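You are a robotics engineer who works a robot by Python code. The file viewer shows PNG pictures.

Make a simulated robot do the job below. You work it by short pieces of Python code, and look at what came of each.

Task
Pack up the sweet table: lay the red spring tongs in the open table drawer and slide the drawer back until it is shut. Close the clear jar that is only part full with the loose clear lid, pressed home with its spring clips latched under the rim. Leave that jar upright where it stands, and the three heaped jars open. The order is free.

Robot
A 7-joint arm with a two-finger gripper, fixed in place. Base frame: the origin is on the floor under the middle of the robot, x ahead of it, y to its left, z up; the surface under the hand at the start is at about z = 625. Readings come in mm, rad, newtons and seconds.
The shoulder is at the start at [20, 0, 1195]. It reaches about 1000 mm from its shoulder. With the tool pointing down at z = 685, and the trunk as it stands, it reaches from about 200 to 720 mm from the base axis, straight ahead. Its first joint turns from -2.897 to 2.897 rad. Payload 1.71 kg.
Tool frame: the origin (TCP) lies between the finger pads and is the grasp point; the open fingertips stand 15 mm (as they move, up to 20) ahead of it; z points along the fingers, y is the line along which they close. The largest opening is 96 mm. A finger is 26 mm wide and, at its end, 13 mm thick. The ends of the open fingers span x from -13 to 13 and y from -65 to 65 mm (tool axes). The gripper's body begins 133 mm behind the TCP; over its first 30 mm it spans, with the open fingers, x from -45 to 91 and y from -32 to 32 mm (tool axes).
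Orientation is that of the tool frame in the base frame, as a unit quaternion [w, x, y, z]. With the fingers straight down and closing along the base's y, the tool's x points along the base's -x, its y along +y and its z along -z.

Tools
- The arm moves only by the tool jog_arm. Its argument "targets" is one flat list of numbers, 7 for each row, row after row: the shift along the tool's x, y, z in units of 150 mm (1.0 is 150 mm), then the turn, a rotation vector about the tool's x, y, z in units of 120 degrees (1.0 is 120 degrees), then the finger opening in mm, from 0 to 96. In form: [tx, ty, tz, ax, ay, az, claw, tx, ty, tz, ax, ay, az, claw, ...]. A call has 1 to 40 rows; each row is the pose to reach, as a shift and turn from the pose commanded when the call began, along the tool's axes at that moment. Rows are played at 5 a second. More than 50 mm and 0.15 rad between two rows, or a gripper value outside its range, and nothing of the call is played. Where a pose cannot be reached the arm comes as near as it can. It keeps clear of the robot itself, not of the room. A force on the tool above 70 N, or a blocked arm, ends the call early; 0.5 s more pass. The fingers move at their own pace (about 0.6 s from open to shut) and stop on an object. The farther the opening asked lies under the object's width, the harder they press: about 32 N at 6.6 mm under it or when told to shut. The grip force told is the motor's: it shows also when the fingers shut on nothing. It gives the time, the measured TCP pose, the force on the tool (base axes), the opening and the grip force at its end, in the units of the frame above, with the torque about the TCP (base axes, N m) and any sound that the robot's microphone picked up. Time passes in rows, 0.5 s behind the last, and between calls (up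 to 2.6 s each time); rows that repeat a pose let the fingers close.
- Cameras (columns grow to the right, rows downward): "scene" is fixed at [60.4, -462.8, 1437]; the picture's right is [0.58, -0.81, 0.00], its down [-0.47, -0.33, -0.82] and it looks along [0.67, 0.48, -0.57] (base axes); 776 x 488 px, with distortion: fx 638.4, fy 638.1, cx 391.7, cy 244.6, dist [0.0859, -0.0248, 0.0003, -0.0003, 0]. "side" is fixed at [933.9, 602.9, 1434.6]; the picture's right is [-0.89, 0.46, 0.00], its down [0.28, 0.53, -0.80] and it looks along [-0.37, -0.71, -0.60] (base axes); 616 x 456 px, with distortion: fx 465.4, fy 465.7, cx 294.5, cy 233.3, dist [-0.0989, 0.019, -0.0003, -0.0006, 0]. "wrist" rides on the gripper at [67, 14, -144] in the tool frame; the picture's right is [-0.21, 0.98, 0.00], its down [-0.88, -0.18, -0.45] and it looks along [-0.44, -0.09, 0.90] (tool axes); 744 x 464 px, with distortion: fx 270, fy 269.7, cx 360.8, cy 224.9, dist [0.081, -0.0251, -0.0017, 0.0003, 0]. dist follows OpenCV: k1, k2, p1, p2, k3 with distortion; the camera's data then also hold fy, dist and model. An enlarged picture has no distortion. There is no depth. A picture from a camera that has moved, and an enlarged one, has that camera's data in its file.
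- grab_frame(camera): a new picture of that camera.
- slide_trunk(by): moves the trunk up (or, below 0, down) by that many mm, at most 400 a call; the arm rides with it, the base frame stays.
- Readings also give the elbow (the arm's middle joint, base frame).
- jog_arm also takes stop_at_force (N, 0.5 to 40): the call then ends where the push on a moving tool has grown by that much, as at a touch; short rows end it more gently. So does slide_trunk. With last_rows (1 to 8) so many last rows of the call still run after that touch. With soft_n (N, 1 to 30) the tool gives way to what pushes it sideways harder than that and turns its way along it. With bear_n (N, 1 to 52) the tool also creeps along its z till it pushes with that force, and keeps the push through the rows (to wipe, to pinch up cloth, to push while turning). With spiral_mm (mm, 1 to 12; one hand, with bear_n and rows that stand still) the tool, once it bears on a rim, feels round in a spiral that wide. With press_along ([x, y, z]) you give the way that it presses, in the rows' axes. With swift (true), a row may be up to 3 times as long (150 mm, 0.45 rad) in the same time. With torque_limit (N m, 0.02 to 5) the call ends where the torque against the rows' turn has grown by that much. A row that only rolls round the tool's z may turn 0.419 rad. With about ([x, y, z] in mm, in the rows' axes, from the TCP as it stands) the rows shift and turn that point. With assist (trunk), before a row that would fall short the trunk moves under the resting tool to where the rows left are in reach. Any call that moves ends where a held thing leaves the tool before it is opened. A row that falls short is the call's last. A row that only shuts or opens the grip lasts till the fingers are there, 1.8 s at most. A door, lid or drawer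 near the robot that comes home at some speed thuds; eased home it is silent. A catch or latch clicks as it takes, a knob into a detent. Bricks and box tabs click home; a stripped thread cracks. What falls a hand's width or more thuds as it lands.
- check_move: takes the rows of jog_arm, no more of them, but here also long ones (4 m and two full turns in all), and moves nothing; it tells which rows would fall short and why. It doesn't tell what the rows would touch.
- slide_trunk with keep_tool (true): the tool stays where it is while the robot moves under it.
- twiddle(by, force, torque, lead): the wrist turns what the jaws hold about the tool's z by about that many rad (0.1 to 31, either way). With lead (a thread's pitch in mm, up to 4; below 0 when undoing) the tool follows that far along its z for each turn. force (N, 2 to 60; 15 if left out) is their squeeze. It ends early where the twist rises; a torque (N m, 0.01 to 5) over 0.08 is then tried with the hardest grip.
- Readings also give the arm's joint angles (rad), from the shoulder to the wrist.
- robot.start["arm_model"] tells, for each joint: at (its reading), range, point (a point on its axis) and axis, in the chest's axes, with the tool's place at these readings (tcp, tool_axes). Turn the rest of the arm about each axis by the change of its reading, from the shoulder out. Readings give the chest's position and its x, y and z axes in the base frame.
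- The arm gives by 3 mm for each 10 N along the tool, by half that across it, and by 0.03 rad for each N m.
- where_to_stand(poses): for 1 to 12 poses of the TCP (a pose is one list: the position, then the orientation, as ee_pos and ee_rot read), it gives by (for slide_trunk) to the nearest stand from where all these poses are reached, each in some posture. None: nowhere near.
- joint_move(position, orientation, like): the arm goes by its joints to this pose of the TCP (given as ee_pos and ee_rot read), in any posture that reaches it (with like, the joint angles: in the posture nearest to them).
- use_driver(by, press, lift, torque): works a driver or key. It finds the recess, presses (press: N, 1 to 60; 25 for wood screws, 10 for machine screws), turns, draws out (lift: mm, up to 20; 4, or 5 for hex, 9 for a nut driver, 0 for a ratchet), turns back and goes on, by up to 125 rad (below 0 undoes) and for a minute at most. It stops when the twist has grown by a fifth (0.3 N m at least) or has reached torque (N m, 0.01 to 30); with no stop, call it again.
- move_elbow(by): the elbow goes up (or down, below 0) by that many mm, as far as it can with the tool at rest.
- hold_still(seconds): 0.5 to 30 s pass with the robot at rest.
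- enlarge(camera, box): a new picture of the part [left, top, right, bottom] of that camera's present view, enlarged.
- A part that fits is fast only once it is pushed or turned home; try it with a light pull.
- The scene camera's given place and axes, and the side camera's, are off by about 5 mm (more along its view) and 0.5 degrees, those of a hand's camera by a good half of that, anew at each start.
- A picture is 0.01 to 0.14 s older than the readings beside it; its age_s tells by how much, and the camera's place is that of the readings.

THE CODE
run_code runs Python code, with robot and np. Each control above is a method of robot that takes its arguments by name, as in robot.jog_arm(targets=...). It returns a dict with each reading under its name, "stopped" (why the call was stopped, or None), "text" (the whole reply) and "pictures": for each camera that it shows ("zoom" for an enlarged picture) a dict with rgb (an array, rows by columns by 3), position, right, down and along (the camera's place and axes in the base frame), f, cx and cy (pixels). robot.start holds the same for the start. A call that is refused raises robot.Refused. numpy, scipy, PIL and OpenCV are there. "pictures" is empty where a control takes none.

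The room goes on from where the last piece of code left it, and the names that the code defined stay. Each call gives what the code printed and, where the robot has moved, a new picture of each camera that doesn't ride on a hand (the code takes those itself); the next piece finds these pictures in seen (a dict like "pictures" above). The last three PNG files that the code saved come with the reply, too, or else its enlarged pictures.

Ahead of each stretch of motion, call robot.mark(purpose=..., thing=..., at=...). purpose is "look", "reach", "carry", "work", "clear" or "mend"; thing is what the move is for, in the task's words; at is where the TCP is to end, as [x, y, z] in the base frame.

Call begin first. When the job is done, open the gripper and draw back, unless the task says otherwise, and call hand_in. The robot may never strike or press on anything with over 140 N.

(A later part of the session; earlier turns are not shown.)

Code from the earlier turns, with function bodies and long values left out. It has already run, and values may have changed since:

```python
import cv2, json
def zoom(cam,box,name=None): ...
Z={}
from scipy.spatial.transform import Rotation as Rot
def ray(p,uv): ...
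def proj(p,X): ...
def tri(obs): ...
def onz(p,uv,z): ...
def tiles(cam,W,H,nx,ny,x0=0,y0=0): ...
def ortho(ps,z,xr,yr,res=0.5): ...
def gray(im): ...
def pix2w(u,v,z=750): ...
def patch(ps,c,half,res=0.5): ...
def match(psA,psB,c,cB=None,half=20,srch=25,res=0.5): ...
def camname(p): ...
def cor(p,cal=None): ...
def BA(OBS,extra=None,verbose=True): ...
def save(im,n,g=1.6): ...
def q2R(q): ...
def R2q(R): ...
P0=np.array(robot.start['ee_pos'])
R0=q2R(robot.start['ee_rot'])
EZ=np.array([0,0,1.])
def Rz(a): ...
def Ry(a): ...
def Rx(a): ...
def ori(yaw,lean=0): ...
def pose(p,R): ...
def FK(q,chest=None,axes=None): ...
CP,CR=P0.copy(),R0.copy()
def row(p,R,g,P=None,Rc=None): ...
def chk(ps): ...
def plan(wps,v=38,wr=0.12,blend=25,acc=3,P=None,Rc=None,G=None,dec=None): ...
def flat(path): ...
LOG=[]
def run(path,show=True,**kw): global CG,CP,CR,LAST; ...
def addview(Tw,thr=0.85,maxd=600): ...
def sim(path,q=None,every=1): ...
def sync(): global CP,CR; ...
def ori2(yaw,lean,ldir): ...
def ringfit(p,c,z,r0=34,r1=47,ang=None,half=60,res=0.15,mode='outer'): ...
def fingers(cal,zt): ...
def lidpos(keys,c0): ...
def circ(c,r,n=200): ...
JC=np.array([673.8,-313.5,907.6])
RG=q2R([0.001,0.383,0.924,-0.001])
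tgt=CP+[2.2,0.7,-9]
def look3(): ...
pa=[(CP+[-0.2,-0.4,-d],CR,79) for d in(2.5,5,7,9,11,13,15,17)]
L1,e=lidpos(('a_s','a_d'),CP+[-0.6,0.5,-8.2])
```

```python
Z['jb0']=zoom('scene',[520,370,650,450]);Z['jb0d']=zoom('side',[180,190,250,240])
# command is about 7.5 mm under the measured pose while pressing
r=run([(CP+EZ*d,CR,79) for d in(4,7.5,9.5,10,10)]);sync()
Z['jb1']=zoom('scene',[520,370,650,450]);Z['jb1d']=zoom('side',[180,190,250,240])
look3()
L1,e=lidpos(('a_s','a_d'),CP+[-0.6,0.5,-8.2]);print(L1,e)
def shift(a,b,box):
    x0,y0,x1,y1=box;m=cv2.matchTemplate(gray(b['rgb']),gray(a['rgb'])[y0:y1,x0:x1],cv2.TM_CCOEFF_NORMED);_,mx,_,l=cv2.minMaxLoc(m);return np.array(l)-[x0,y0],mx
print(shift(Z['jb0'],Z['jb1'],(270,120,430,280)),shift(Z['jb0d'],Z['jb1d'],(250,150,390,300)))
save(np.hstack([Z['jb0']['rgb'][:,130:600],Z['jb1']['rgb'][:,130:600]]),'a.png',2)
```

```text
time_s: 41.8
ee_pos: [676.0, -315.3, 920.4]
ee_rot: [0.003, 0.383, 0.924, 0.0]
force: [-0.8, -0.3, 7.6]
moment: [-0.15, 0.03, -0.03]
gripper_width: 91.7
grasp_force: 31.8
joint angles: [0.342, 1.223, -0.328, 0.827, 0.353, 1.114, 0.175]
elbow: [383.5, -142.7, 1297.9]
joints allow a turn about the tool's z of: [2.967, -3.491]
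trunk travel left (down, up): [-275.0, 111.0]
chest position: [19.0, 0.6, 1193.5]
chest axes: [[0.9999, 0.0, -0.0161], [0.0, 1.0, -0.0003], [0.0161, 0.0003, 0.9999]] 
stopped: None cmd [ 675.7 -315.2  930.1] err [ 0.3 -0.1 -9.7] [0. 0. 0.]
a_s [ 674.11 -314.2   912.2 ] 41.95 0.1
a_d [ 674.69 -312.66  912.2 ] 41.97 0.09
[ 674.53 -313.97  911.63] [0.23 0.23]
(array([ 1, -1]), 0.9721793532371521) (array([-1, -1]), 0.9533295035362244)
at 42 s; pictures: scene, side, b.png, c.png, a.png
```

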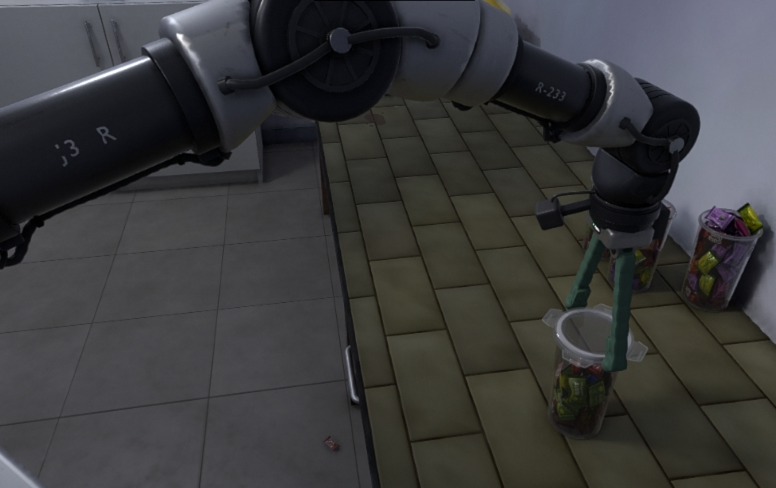

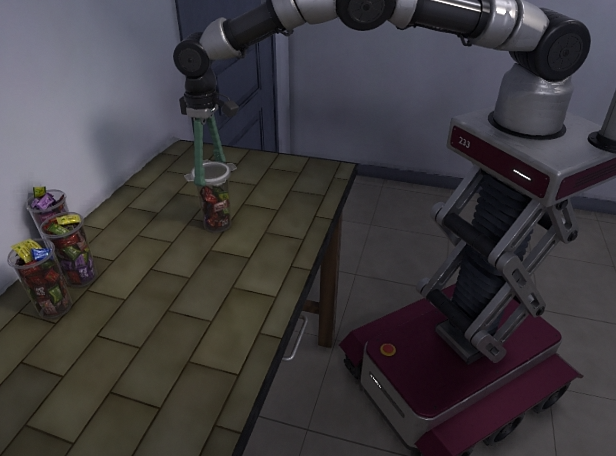

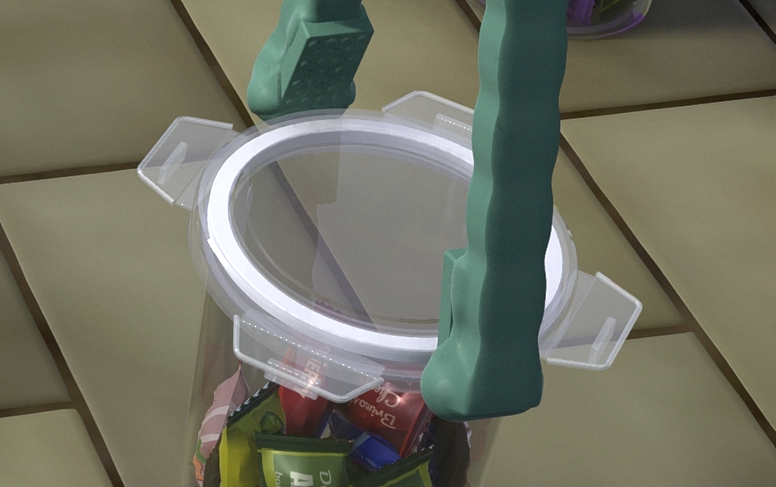

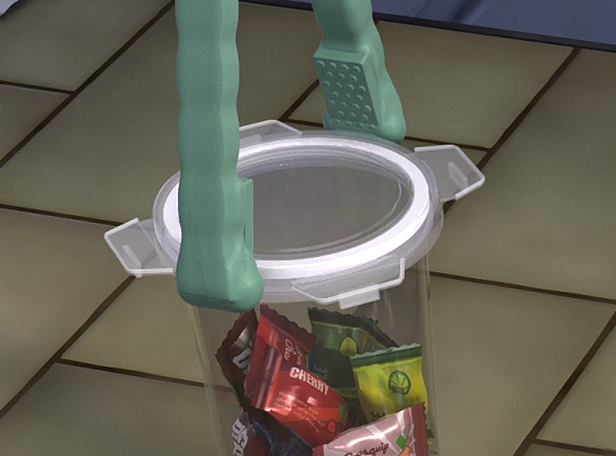

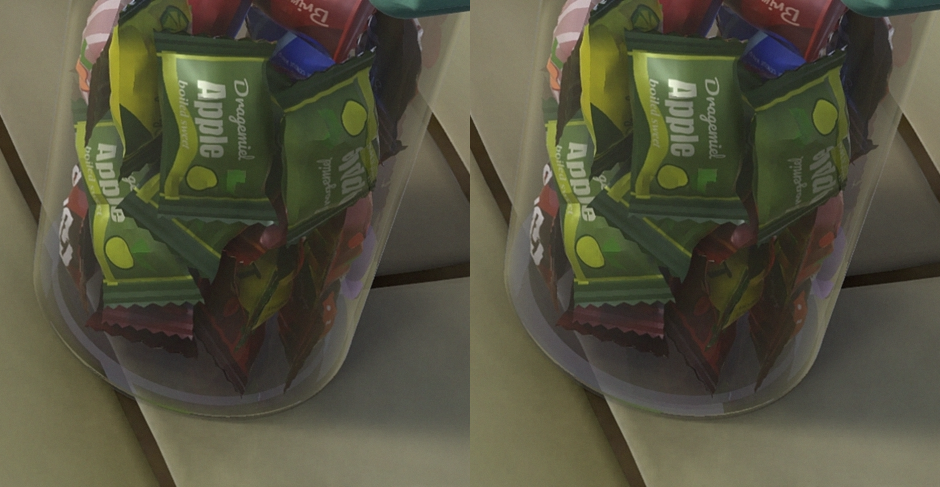

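```python
r=run([(CP+EZ*d,CR,79) for d in(4,7,8.5,8.5)]);sync()
Z['jb1']=zoom('scene',[520,370,650,450]);Z['jb1d']=zoom('side',[180,190,250,240])
look3()
L1,e=lidpos(('a_s','a_d'),CP+[-1.2,1,-8.5]);print(L1,e)
print(shift(Z['jb0'],Z['jb1'],(270,120,430,280)),shift(Z['jb0d'],Z['jb1d'],(250,150,390,300)))
save(np.hstack([Z['jb0']['rgb'][:,130:600],Z['jb1']['rgb'][:,130:600]]),'a.png',2)
```

```text
time_s: 42.8
ee_pos: [675.3, -315.4, 924.5]
ee_rot: [0.0, 0.383, 0.924, 0.002]
force: [0.7, -0.7, -1.8]
moment: [-0.02, 0.01, -0.01]
gripper_width: 91.7
grasp_force: 31.5
joint angles: [0.344, 1.218, -0.326, 0.822, 0.351, 1.127, 0.175]
elbow: [383.7, -143.2, 1299.3]
joints allow a turn about the tool's z of: [2.967, -3.491]
trunk travel left (down, up): [-275.0, 111.0]
chest position: [20.6, 0.5, 1194.2]
chest axes: [[0.9999, 0.0, -0.0168], [0.0, 1.0, 0.0], [0.0168, 0.0, 0.9999]] 
stopped: None cmd [ 676.  -315.3  928.9] err [-0.7 -0.1 -4.4] [0.34 0.23 0.  ]
a_s [ 675.65 -313.93  916.  ] 42.05 0.19
a_d [ 674.63 -314.51  916.  ] 41.93 0.24
[ 674.95 -314.    916.44] [0.19 0.19]
(array([  3, -19]), 0.9362064003944397) (array([ -3, -14]), 0.9343118667602539)
at 43 s; pictures: scene, side, b.png, c.png, a.png
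```

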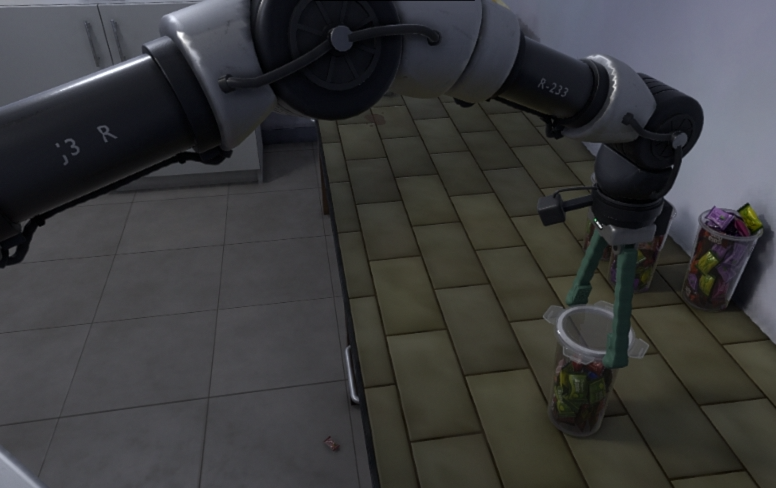

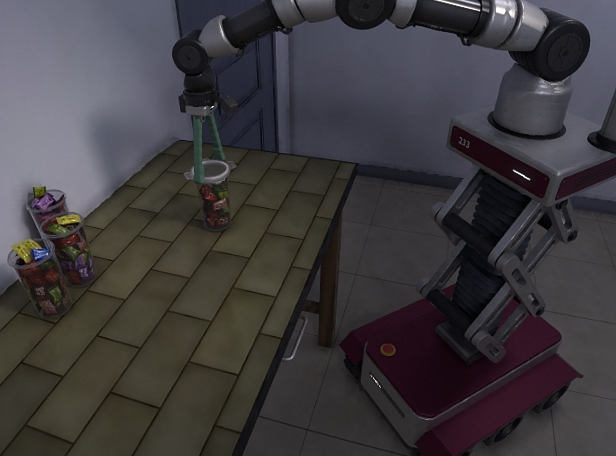

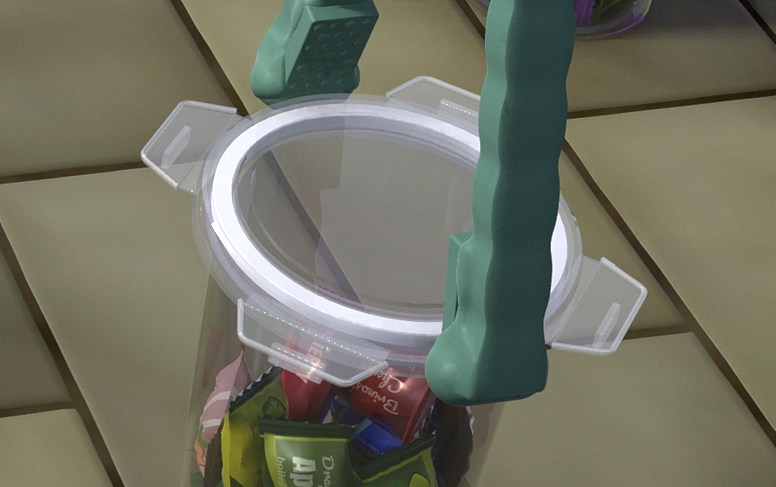

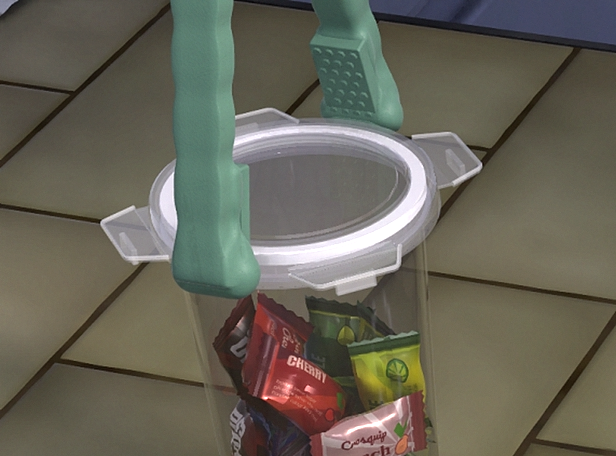

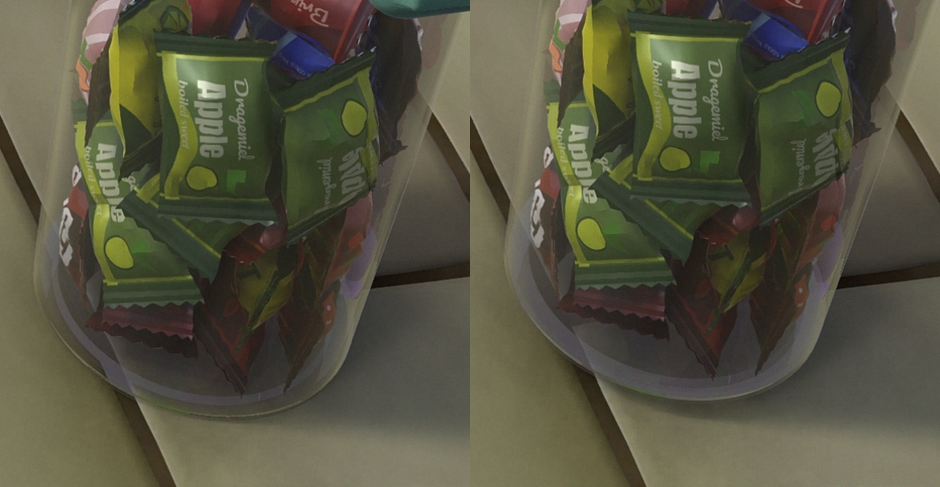

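```python
base=CP+[-0.6,0.4,-5.6]
r=run([(CP+[-0.3,0.2,-3],CR,79),(base,CR,79)]);sync()
RA=ori(0,0)
robot.mark(purpose='reach',thing='spring clips',at=[float(CP[0]),float(CP[1]),930.])
c0=CP.copy()
pa=[(c0,CR,96),(c0+EZ*5,CR,96),(c0+EZ*11,ori(-44,0),96)]+[(c0+EZ*z,ori(y,0),96) for y,z in((-38,14),(-30,15),(-22,15),(-14,14),(-6,12),(0,10))]
r=run(pa);sync()
Z['a_w']=zoom('wrist',[240,90,510,310]);save(Z['a_w']['rgb'],'a.png')
look3()
L1,e=lidpos(('a_s','a_d','a_w'),np.array([674.3,-313.7,911.5]));print(L1,e)
```

```text
time_s: 43.3
ee_pos: [674.9, -314.5, 918.9]
ee_rot: [0.0, 0.383, 0.924, 0.002]
force: [-0.2, 1.2, -0.3]
moment: [0.03, 0.0, 0.05]
gripper_width: 91.7
grasp_force: 31.0
joint angles: [0.344, 1.222, -0.325, 0.831, 0.353, 1.117, 0.173]
elbow: [382.2, -143.7, 1298.9]
joints allow a turn about the tool's z of: [2.967, -3.491]
trunk travel left (down, up): [-275.0, 111.0]
chest position: [20.5, 0.6, 1194.2]
chest axes: [[0.9999, 0.0, -0.0167], [0.0, 1.0, -0.0001], [0.0167, 0.0001, 0.9999]] 
stopped: None cmd [ 674.7 -315.   918.9] err [0.2 0.5 0. ] [0. 0. 0.]
time_s: 45.7
ee_pos: [674.6, -313.2, 929.1]
ee_rot: [0.002, -0.002, 1.0, -0.001]
force: [-0.6, 0.0, 0.7]
moment: [0.06, 0.01, -0.02]
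gripper_width: 95.7
grasp_force: 0.0
joint angles: [0.387, 1.19, -0.192, 0.845, 0.208, 1.103, -0.553]
elbow: [374.9, -152.7, 1310.7]
joints allow a turn about the tool's z of: [3.665, -2.618]
trunk travel left (down, up): [-275.0, 111.0]
chest position: [20.3, 0.6, 1194.2]
chest axes: [[0.9999, 0.0, -0.0166], [0.0, 1.0, -0.0001], [0.0166, 0.0001, 0.9999]] 
stopped: None cmd [ 674.9 -314.5  928.9] err [-0.3  1.3  0.2] [-0.11 -0.23  0.23]
a_s [ 673.43 -312.08  911.5 ] 42.03 0.11
a_d [ 673.08 -311.86  911.5 ] 42.24 0.23
a_w [ 674.23 -311.23  911.5 ] 42.28 0.04
[ 673.63 -311.59  911.65] [0.53 0.42 0.63]
at 46 s; pictures: scene, side, a.png, b.png, c.png
```

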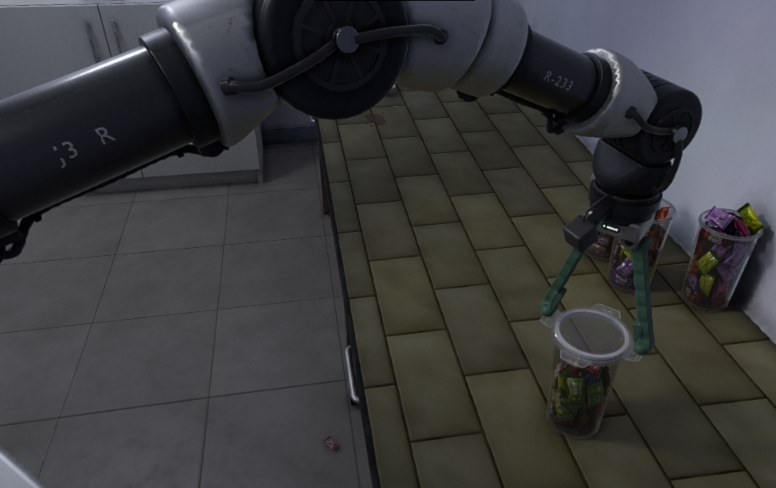

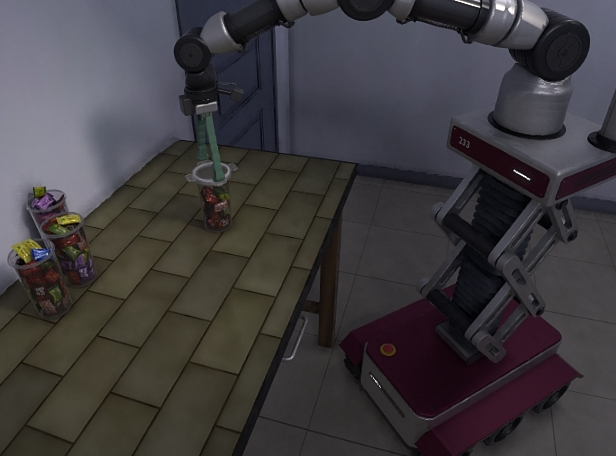

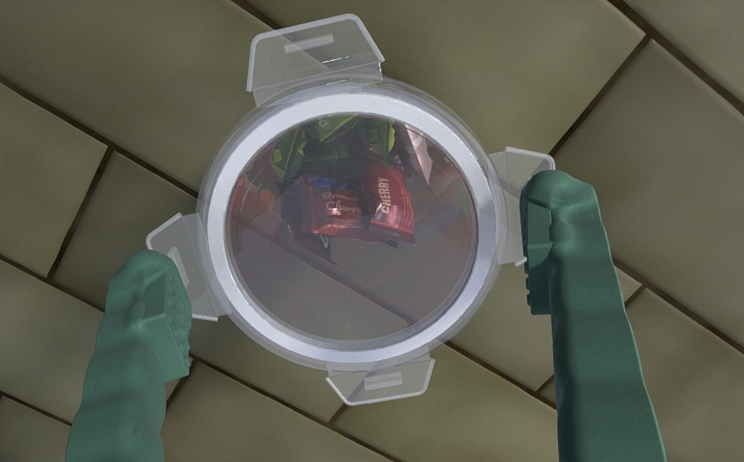

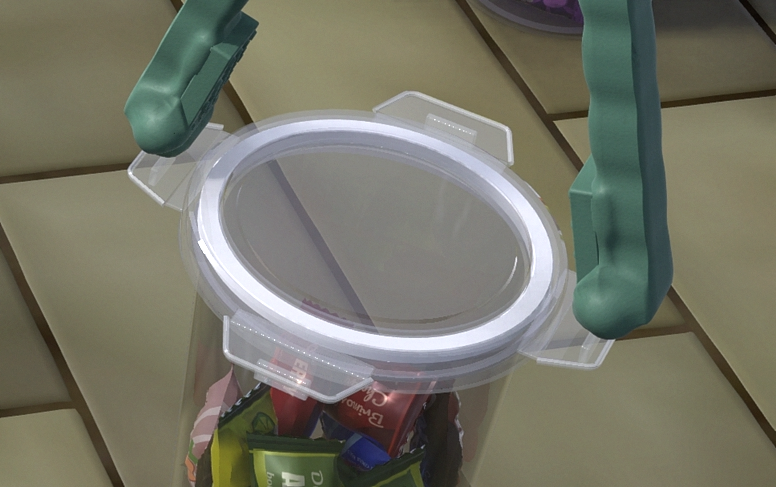

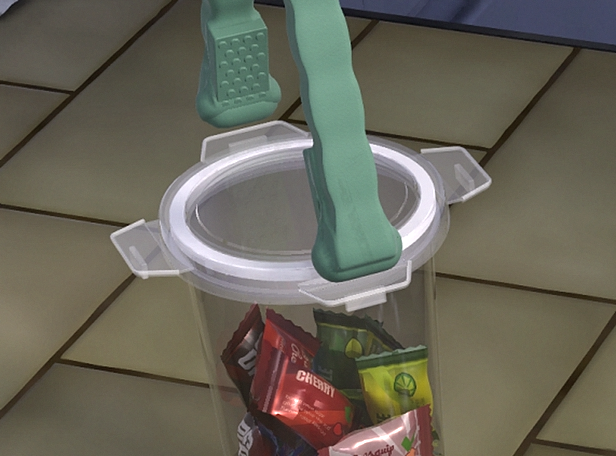

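```python
c0=CP+[-0.2,1.6,0]
robot.mark(purpose='work',thing='spring clips',at=[float(c0[0]),float(c0[1]),913.])
pa=[(c0-EZ*d,CR,96) for d in(2.5,5,7,9,11,13,15,16.5)]
r=run(pa,stop_at_force=20);sync()
look3()
L1,e=lidpos(('a_s','a_d','a_w'),np.array([673.6,-311.6,911.5]));print(L1,e)
```

```text
time_s: 47.6
ee_pos: [674.6, -311.5, 919.3]
ee_rot: [0.003, -0.001, 1.0, -0.001]
force: [-1.0, 0.3, 13.5]
moment: [0.07, 0.04, -0.03]
gripper_width: 96.9
grasp_force: 0.3
joint angles: [0.387, 1.204, -0.188, 0.845, 0.208, 1.086, -0.55]
elbow: [378.8, -154.4, 1302.2]
joints allow a turn about the tool's z of: [3.665, -2.618]
trunk travel left (down, up): [-275.0, 111.0]
chest position: [19.7, 1.0, 1194.8]
chest axes: [[0.9999, 0.0, -0.0156], [0.0, 1.0, -0.0005], [0.0156, 0.0005, 0.9999]] 
stopped: None cmd [ 674.4 -311.6  912.6] err [0.2 0.1 6.7] [ 0.   -0.11 -0.11]
a_s [ 673.76 -312.24  911.5 ] 41.97 0.08
a_d [ 673.58 -311.61  911.5 ] 42.28 0.26
a_w [ 675.74 -312.22  911.5 ] 42.35 0.06
[ 674.41 -312.01  911.57] [0.47 0.89 1.2 ]
at 48 s; pictures: scene, side, a.png, b.png, c.png
```

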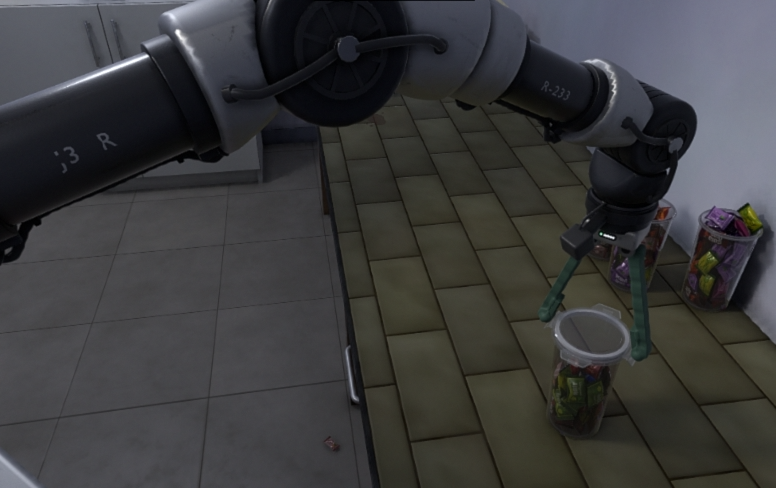

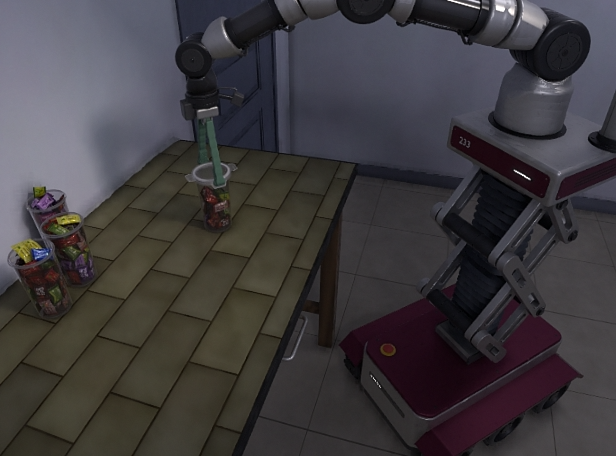

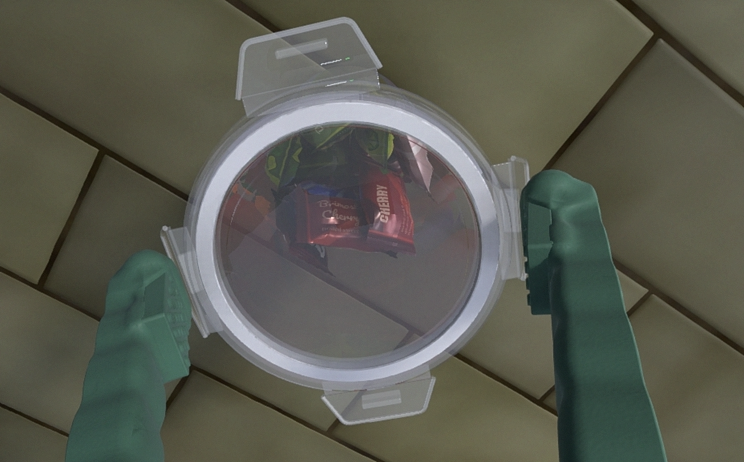

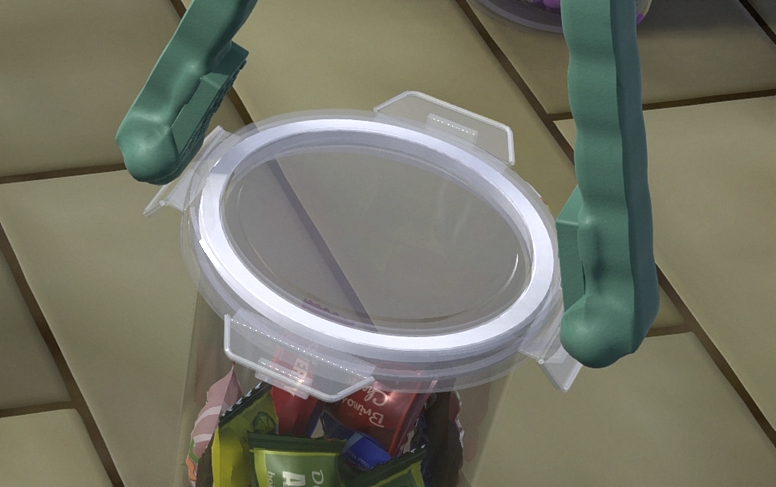

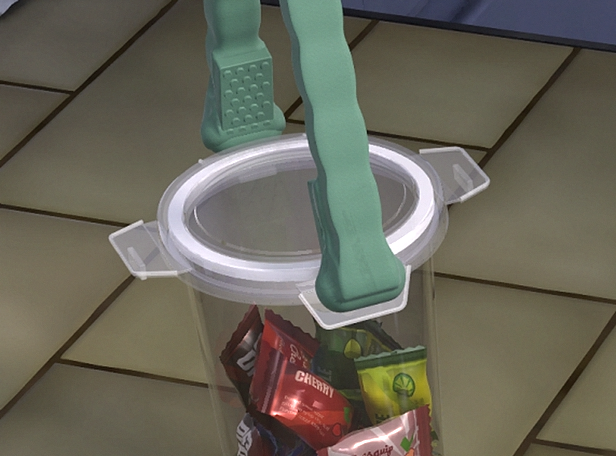

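```python
LCc=np.array([673.7,-312.0,911.4])
def flap(c,az,th):
    e=Rz(az)@[1,0,0];t=Rz(az)@[0,1,0];h=c+e*47.4-EZ*3.0;d=e*np.cos(np.radians(th))-EZ*np.sin(np.radians(th))
    return np.array([h+t*18,h+d*12.6+t*12.8,h+d*12.6-t*12.8,h-t*18])
print(tri([(cor(Z['a_s']),(145,213)),(cor(Z['a_d']),(399,315))])[0]-LCc)
for th in(0,30,45,55,65,75,90):
    print(th,proj(cor(Z['a_s']),flap(LCc,90,th))[1],proj(cor(Z['a_d']),flap(LCc,90,th))[1],proj(cor(Z['a_s']),flap(LCc,-90,th))[2],proj(cor(Z['a_d']),flap(LCc,0,th))[1])
save(zoom('scene',[525,295,585,340])['rgb'],'a.png',1.8)
save(zoom('scene',[605,330,665,375])['rgb'],'b.png',1.8)
save(zoom('wrist',[405,150,505,250])['rgb'],'c.png',1.8)
```

```text
[-10.61  54.16 -15.48]
0 [124.26 173.02] [406.49 286.22] [596.9  369.08] [131.72 275.79]
30 [127.28 194.38] [406.55 301.25] [584.13 385.43] [139.98 291.88]
45 [133.27 205.17] [405.06 305.52] [573.41 389.84] [147.41 297.46]
55 [138.69 211.92] [403.56 306.93] [565.13 391.17] [153.27 299.99]
65 [145.06 218.08] [401.71 307.16] [556.25 391.15] [159.64 301.48]
75 [152.22 223.48] [399.57 306.2 ] [547.02 389.81] [166.33 301.88]
90 [163.94 229.78] [395.96 302.61] [533.15 385.41] [176.53 300.44]
at 48 s; pictures: a.png, b.png, c.png
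```

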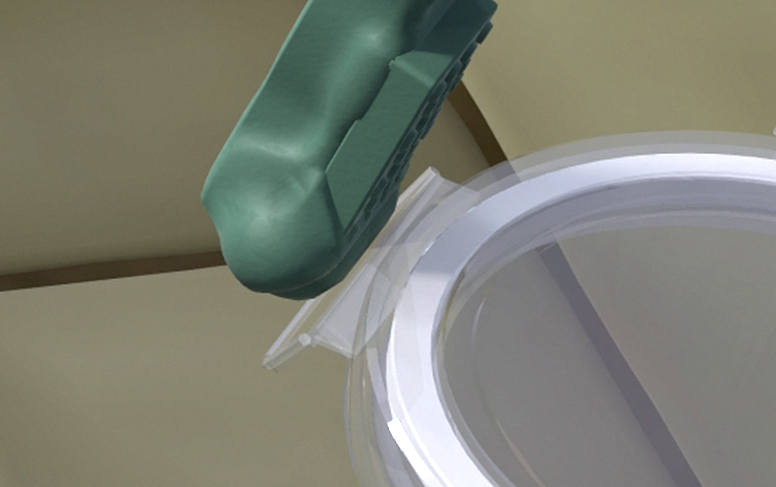

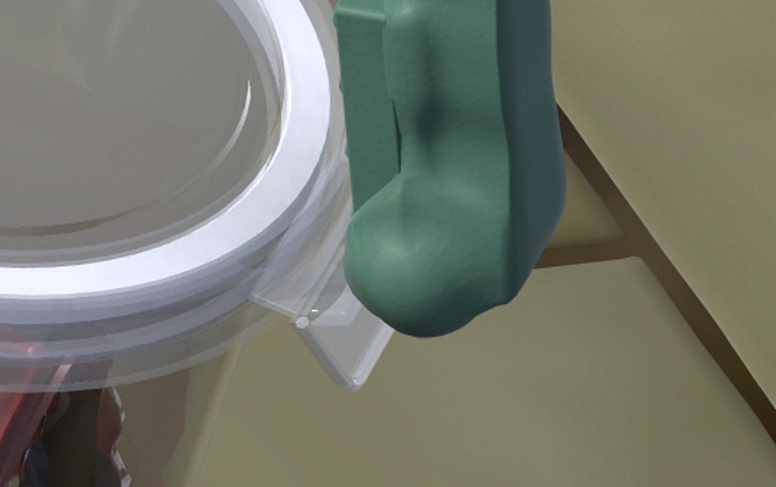

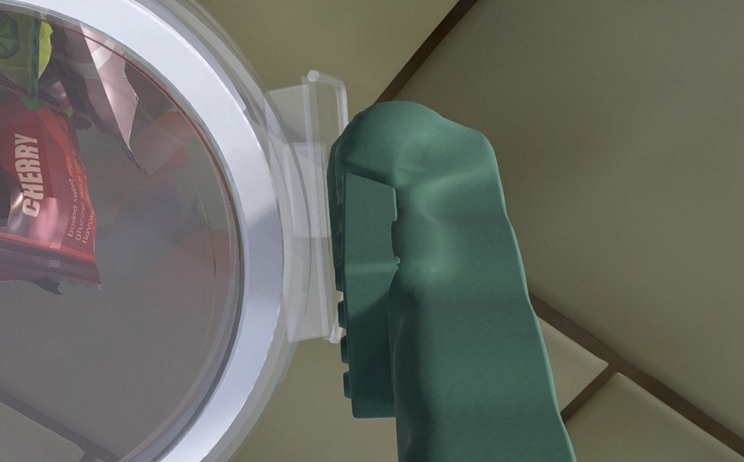

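```python
pa=[(CP-EZ*d,CR,96) for d in(2,4,6,7.5)]
r=run(pa);sync()
look3()
```

```text
time_s: 48.9
ee_pos: [674.4, -312.7, 918.4]
ee_rot: [0.006, 0.0, 1.0, -0.001]
force: [-2.0, 2.7, 26.3]
moment: [0.09, 0.04, 0.02]
gripper_width: 97.3
grasp_force: 0.6
joint angles: [0.389, 1.21, -0.187, 0.838, 0.209, 1.086, -0.552]
elbow: [376.5, -152.1, 1300.5]
joints allow a turn about the tool's z of: [3.665, -2.618]
trunk travel left (down, up): [-275.0, 111.0]
chest position: [17.4, 1.1, 1194.9]
chest axes: [[0.9999, 0.0, -0.0148], [0.0, 1.0, -0.0009], [0.0148, 0.0009, 0.9999]] 
stopped: None cmd [ 674.6 -311.5  911.8] err [-0.2 -1.2  6.6] [ 0.   -0.34 -0.11]
at 49 s; pictures: scene, side, a.png, b.png, c.png
```

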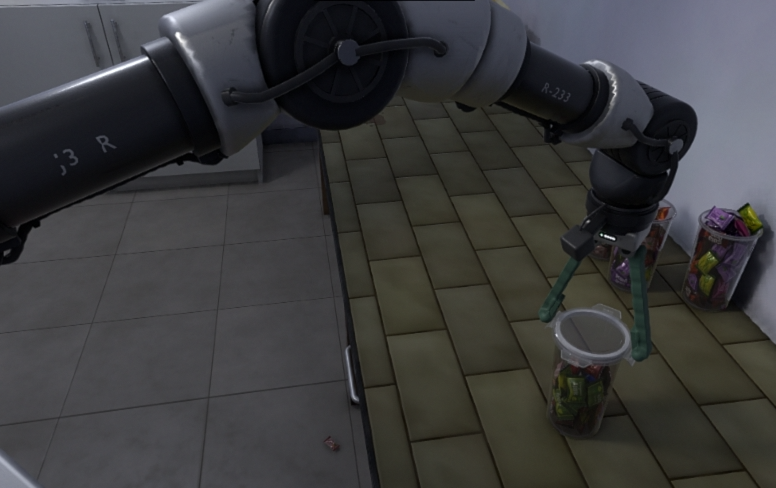

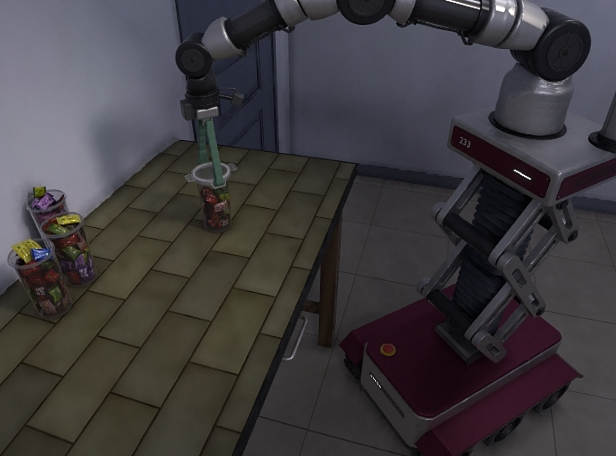

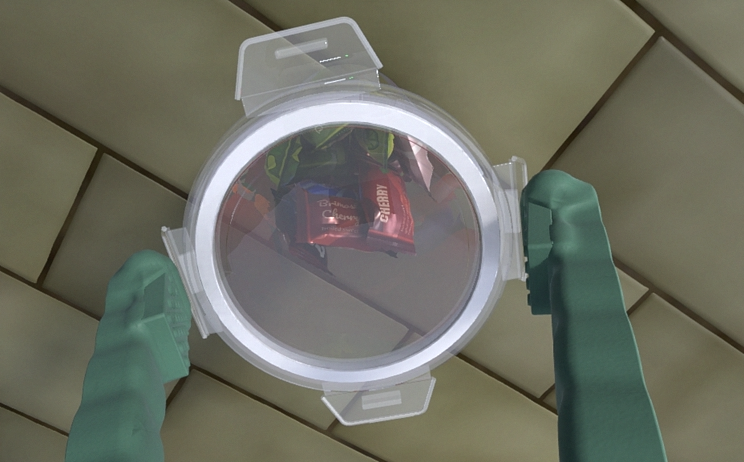

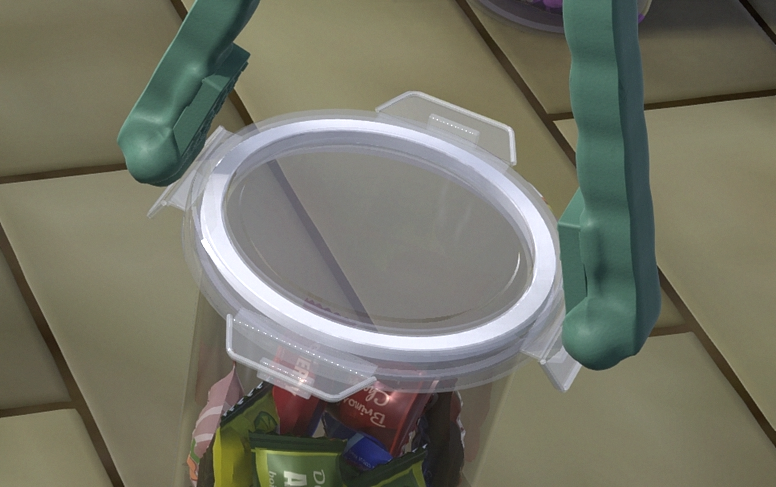

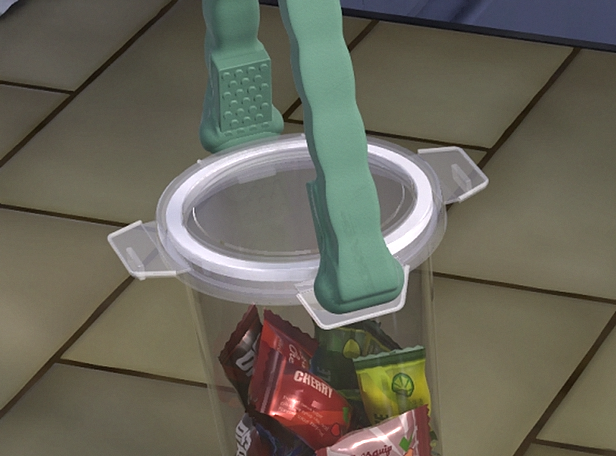

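```python
r=run([(CP,CR,92),(CP,CR,84)]);sync()
look3()
```

```text
time_s: 49.6
ee_pos: [675.2, -313.7, 918.0]
ee_rot: [0.004, -0.001, 1.0, -0.001]
force: [-1.9, 1.5, 23.6]
mean force: [-2.92, 1.59, 25.04]
moment: [0.15, -0.07, -0.02]
gripper_width: 97.3
grasp_force: 31.4
joint angles: [0.389, 1.216, -0.188, 0.826, 0.208, 1.096, -0.55]
elbow: [377.9, -155.7, 1298.1]
joints allow a turn about the tool's z of: [3.665, -2.618]
trunk travel left (down, up): [-275.0, 111.0]
chest position: [17.4, 1.0, 1194.9]
chest axes: [[0.9999, 0.0, -0.0148], [0.0, 1.0, -0.0009], [0.0148, 0.0009, 0.9999]] 
stopped: None cmd [ 674.4 -312.7  918.4] err [ 0.8 -1.  -0.4] [-0.    0.23  0.11]
at 50 s; pictures: scene, side, a.png, b.png, c.png
```

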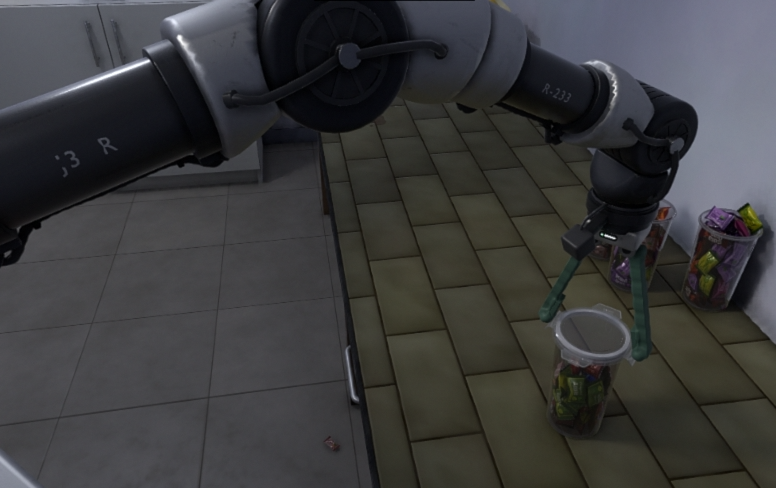

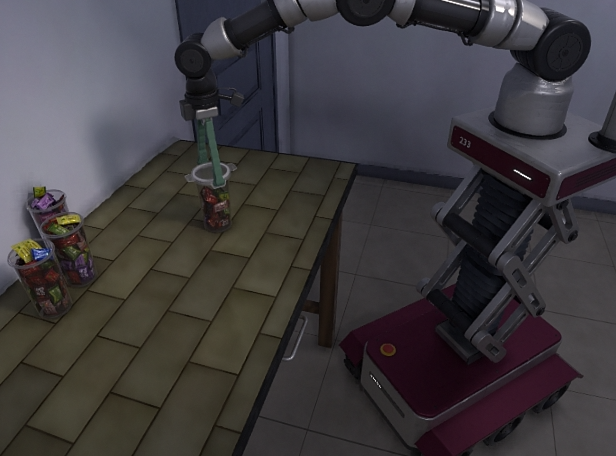

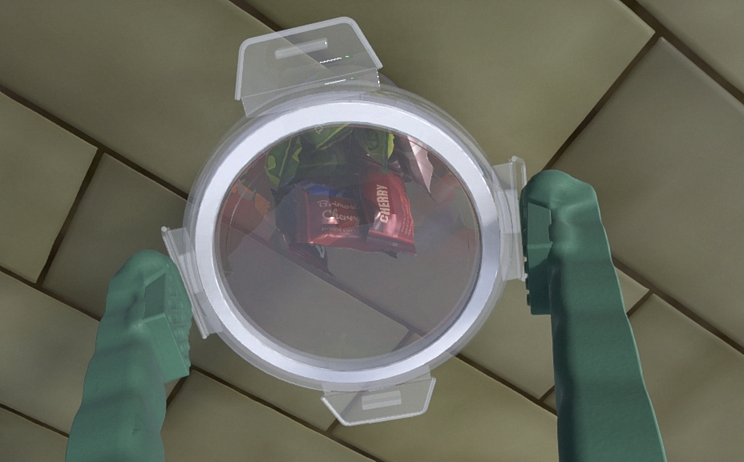

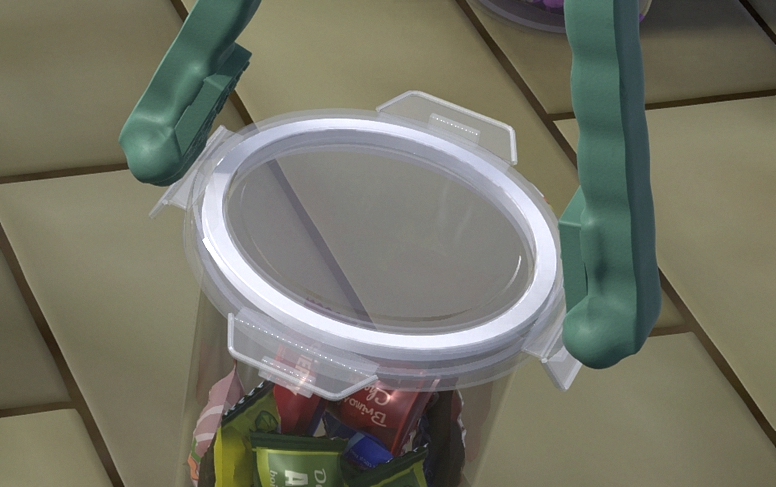

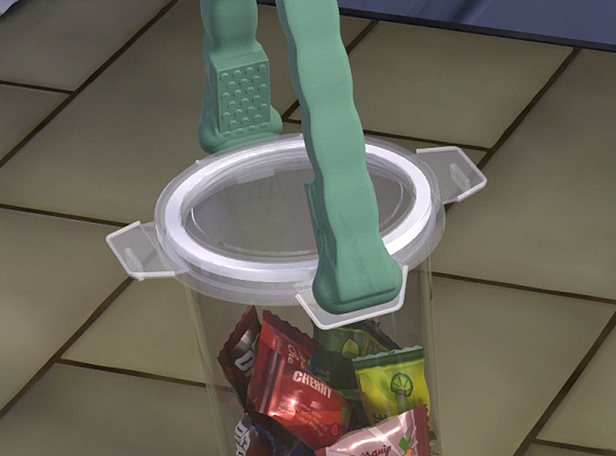

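```python
Z['j_s']=Z['a_s'];Z['j_d']=Z['a_d'];Z['j_w']=Z['a_w'];JP,JR=CP.copy(),CR.copy()
Z['j_w2']=zoom('wrist',[405,150,505,250]);Z['j_s2']=zoom('scene',[525,295,585,340]);Z['j_s3']=zoom('scene',[605,330,665,375]);Z['j_d2']=zoom('side',[195,165,245,200])
robot.mark(purpose='mend',thing='spring clips',at=[float(CP[0]),float(CP[1]),921.5])
r=run([(CP+EZ*d,CR,96) for d in(3,8,13,16,17.5,17.5,17.5,17.5)]);sync()
look3()
```

```text
time_s: 51.3
ee_pos: [673.8, -313.3, 921.8]
ee_rot: [0.003, -0.001, 1.0, 0.0]
force: [1.0, 0.8, 1.5]
mean force: [0.54, -0.21, 1.89]
moment: [0.01, -0.02, -0.03]
gripper_width: 96.0
grasp_force: 0.0
joint angles: [0.387, 1.194, -0.187, 0.859, 0.204, 1.084, -0.553]
elbow: [375.7, -150.8, 1308.6]
joints allow a turn about the tool's z of: [3.665, -2.618]
trunk travel left (down, up): [-275.0, 111.0]
chest position: [20.0, 0.5, 1194.3]
chest axes: [[0.9999, 0.0, -0.0167], [0.0, 1.0, 0.0], [0.0167, 0.0, 0.9999]] 
stopped: None cmd [ 675.2 -313.7  935.5] err [ -1.4   0.4 -13.7] [0.11 0.11 0.  ]
at 51 s; pictures: scene, side, a.png, b.png, c.png
```

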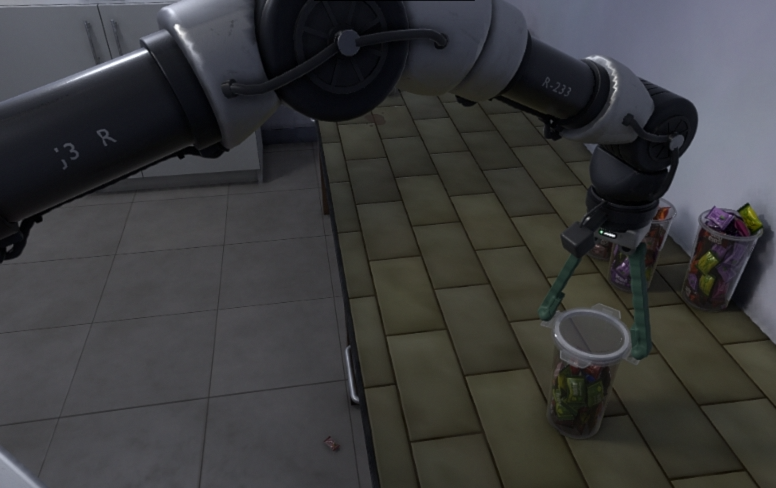

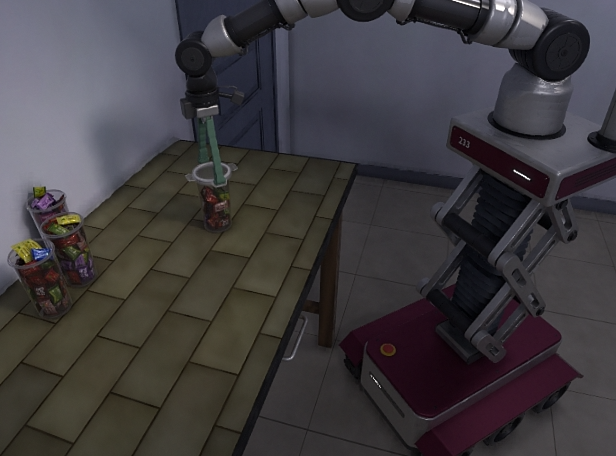

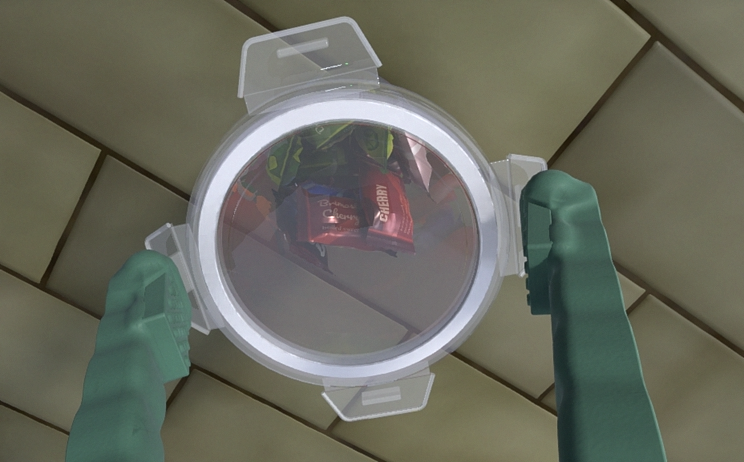

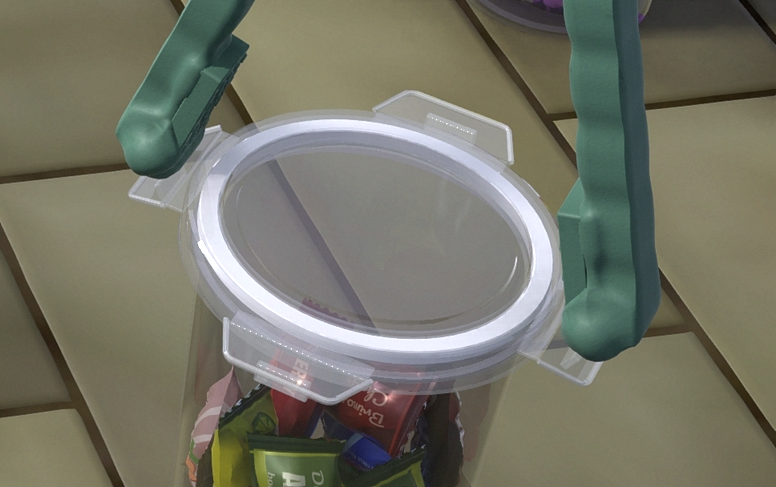

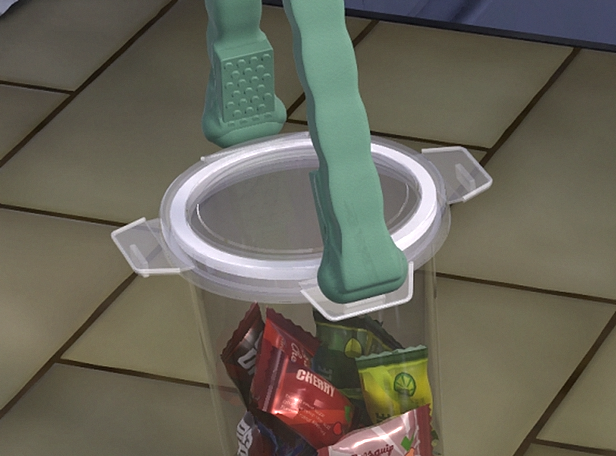

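```python
def intool(p,uv,P,R,x):
    o,d=ray(cor(p),uv);o=R.T@(o-P);d=R.T@d;return o+d*(x-o[0])/d[0]
for x in(12,14,16): print(intool(Z['f_s'],(310,77),P0,R0,x),intool(Z['f_s'],(373,91),P0,R0,x),intool(Z['f_d'],(298,152),P0,R0,-x))
l=[l for l in LOG if l['time_s']==21.1][0];Ph,Rh=np.array(l['ee_pos']),q2R(l['ee_rot'])
print('40.7',intool(Z['h_w'],(433,264),Ph,Rh,-9),intool(Z['h_w'],(252,297),Ph,Rh,-9))
print('96',intool(Z['f_w2'],(287,372),P0,R0,-9),intool(Z['f_w1'],(426,341),P0,R0,-9))
def capsule(im,p,P,R,y,z,r,hl,col=(255,0,0)):
    pts_=[]
    for s in(-hl,hl):
        for a in np.linspace(0,np.pi,25):
            for b in np.linspace(0,2*np.pi,50): pts_.append([s+r*np.cos(a),y+r*np.sin(a)*np.cos(b),z+r*np.sin(a)*np.sin(b)])
    uv=proj(cor(p),P+np.array(pts_)@R.T);h=cv2.convexHull((uv*16).astype(np.int32));cv2.polylines(im,[h],True,col,1,cv2.LINE_AA,4)
for k,n in(('f_s2','a'),('f_d2','b'),('f_w2','c')):
    im=np.clip(Z[k]['rgb']*1.8,0,255).astype(np.uint8)
    for s in(1,-1): capsule(im,Z[k],P0,R0,57*s,7.5,7.5,6)
    save(im,n+'.png',1)
```

```text
[  12.     13.75 -127.04] [  12.    -20.61 -127.47] [ -12.     19.87 -126.21]
[  14.     11.36 -127.89] [  14.    -22.85 -128.32] [ -14.     22.54 -127.44]
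[  16.      8.98 -128.74] [  16.    -25.1  -129.17] [ -16.     25.22 -128.67]
40.7 [ -9.    21.81 -17.36] [ -9.   -20.66 -17.61]
96 [ -9.    41.53 -25.5 ] [ -9.   -41.13 -25.33]
at 51 s; pictures: a.png, b.png, c.png
```

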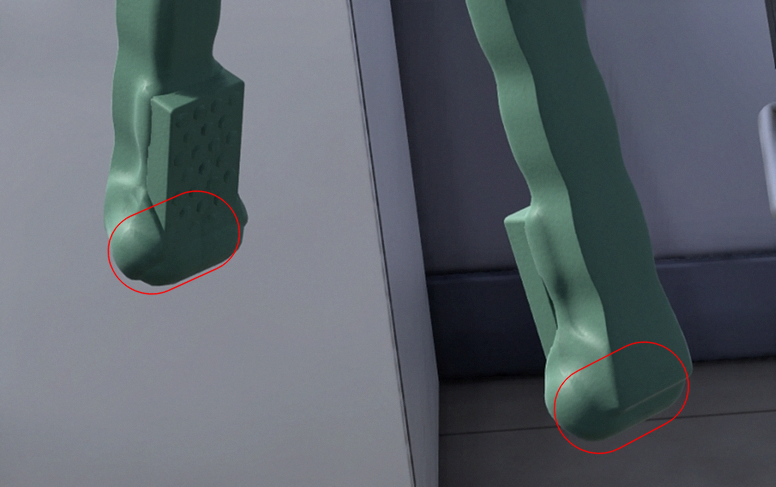

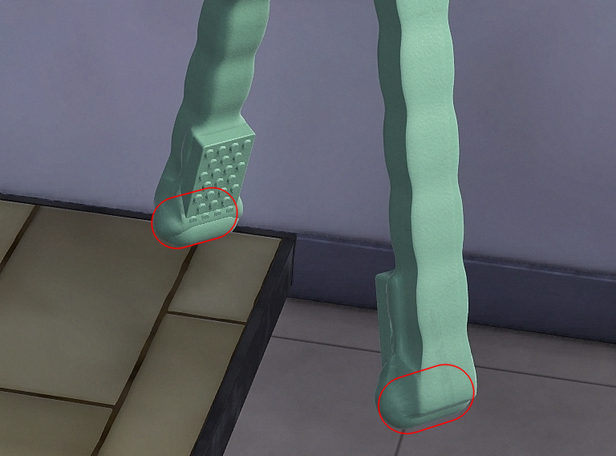

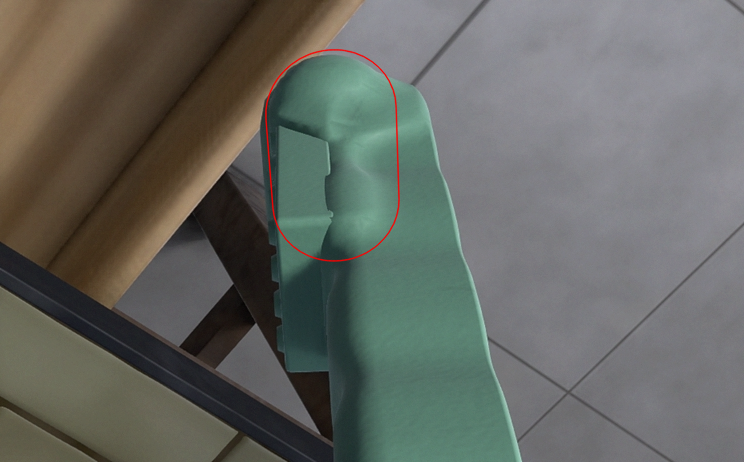

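```python
def tipc(g,s):
    th=np.radians(16.7-0.21*(96-g));return np.array([0,s*(17+137.9*np.sin(th)),-126+137.9*np.cos(th)])
def rv(ax,deg): return Rot.from_rotvec(np.array(ax,float)*np.radians(deg)).as_matrix()
def clipR(yaw,s,alpha,beta):
    # s: which finger (+1/-1 along tool y) curls the clip; alpha lowers that finger; beta leans along yaw
    R=ori(yaw,beta)@Rx(s*alpha)
    return R
def clippose(B,yaw,s,alpha,beta,g):
    R=clipR(yaw,s,alpha,beta);return B-R@tipc(g,-s),R,g
L1,e=lidpos(('a_s','a_d','a_w'),np.array([673.6,-311.6,911.5]));print(L1,e)
LCc=np.array([674.,-312.3,911.4])
for name,az,yaw,s,beta,rB,g,al in(('+y',90,0,1,0,-20,66.5,14),('-y',-90,0,-1,15,-20,66.5,14.5),('-x',180,-90,-1,0,-20,66.5,14),('+x',0,-90,1,25,-28,74,14),('+x',0,-80,1,25,-28,74,14),('+x',0,-78,1,25,-20,66.5,15.5)):
    e=Rz(az)@[1,0,0];B=LCc+e*rB;B[2]=921.3
    p,R,_=clippose(B,yaw,s,al,beta,g);A=p+R@tipc(g,s)
    sh=(A-LCc)-e*((A-LCc)@e);sh[2]=0;p=p-sh;A=A-sh;B=B-sh
    wr=p-R[:,2]*257
    print(name,'A',A-LCc*[1,1,0],'B',B-LCc*[1,1,0],'reach',round(np.linalg.norm(wr-[20,0,1194])),robot.check_move(targets=flat([(p,R,g),(p-EZ*8,R,g)]))['text'])
```

```text
a_s [ 673.36 -312.08  911.5 ] 42.15 0.14
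a_d [ 672.73 -312.33  911.5 ] 42.19 0.71
a_w [ 672.72 -311.08  911.5 ] 42.05 0.07
[ 672.9  -311.65  911.75] [0.55 0.12 0.64]
+y A [  0.    61.78 900.91] B [  0.  -20.  921.3] reach 693 every row is in reach
-y A [  0.   -61.6  900.92] B [ -5.46  20.   921.3 ] reach 709 every row is in reach
-x A [-61.78   0.   900.91] B [ 20.    0.  921.3] reach 649 every row is in reach
+x A [ 60.99   0.   901.19] B [-28.     9.38 921.3 ] reach 763 would fall short: row 1, 2 (row 1: the arm is stretched; short by 4.0 mm and 0.175 rad; no clear posture reaches the last pose from here; it does with the tool turned by [0.0, -0.471, 0.227] rad about the base axes; with assist the robot looks for a place from which the rows are in reach)
+x A [ 61.27   0.   901.19] B [-28.    -6.22 921.3 ] reach 743 every row is in reach
+x A [ 61.42   0.   900.89] B [-20.    -7.58 921.3 ] reach 749 would fall short: row 2 (row 2: the arm is stretched; short by 6.0 mm and 0.017 rad; no clear posture reaches the last pose from here; it does with the tool turned by [0.052, -0.227, 0.105] rad about the base axes; with assist the robot looks for a place from which the rows are in reach)
at 51 s; pictures: scene, side
```

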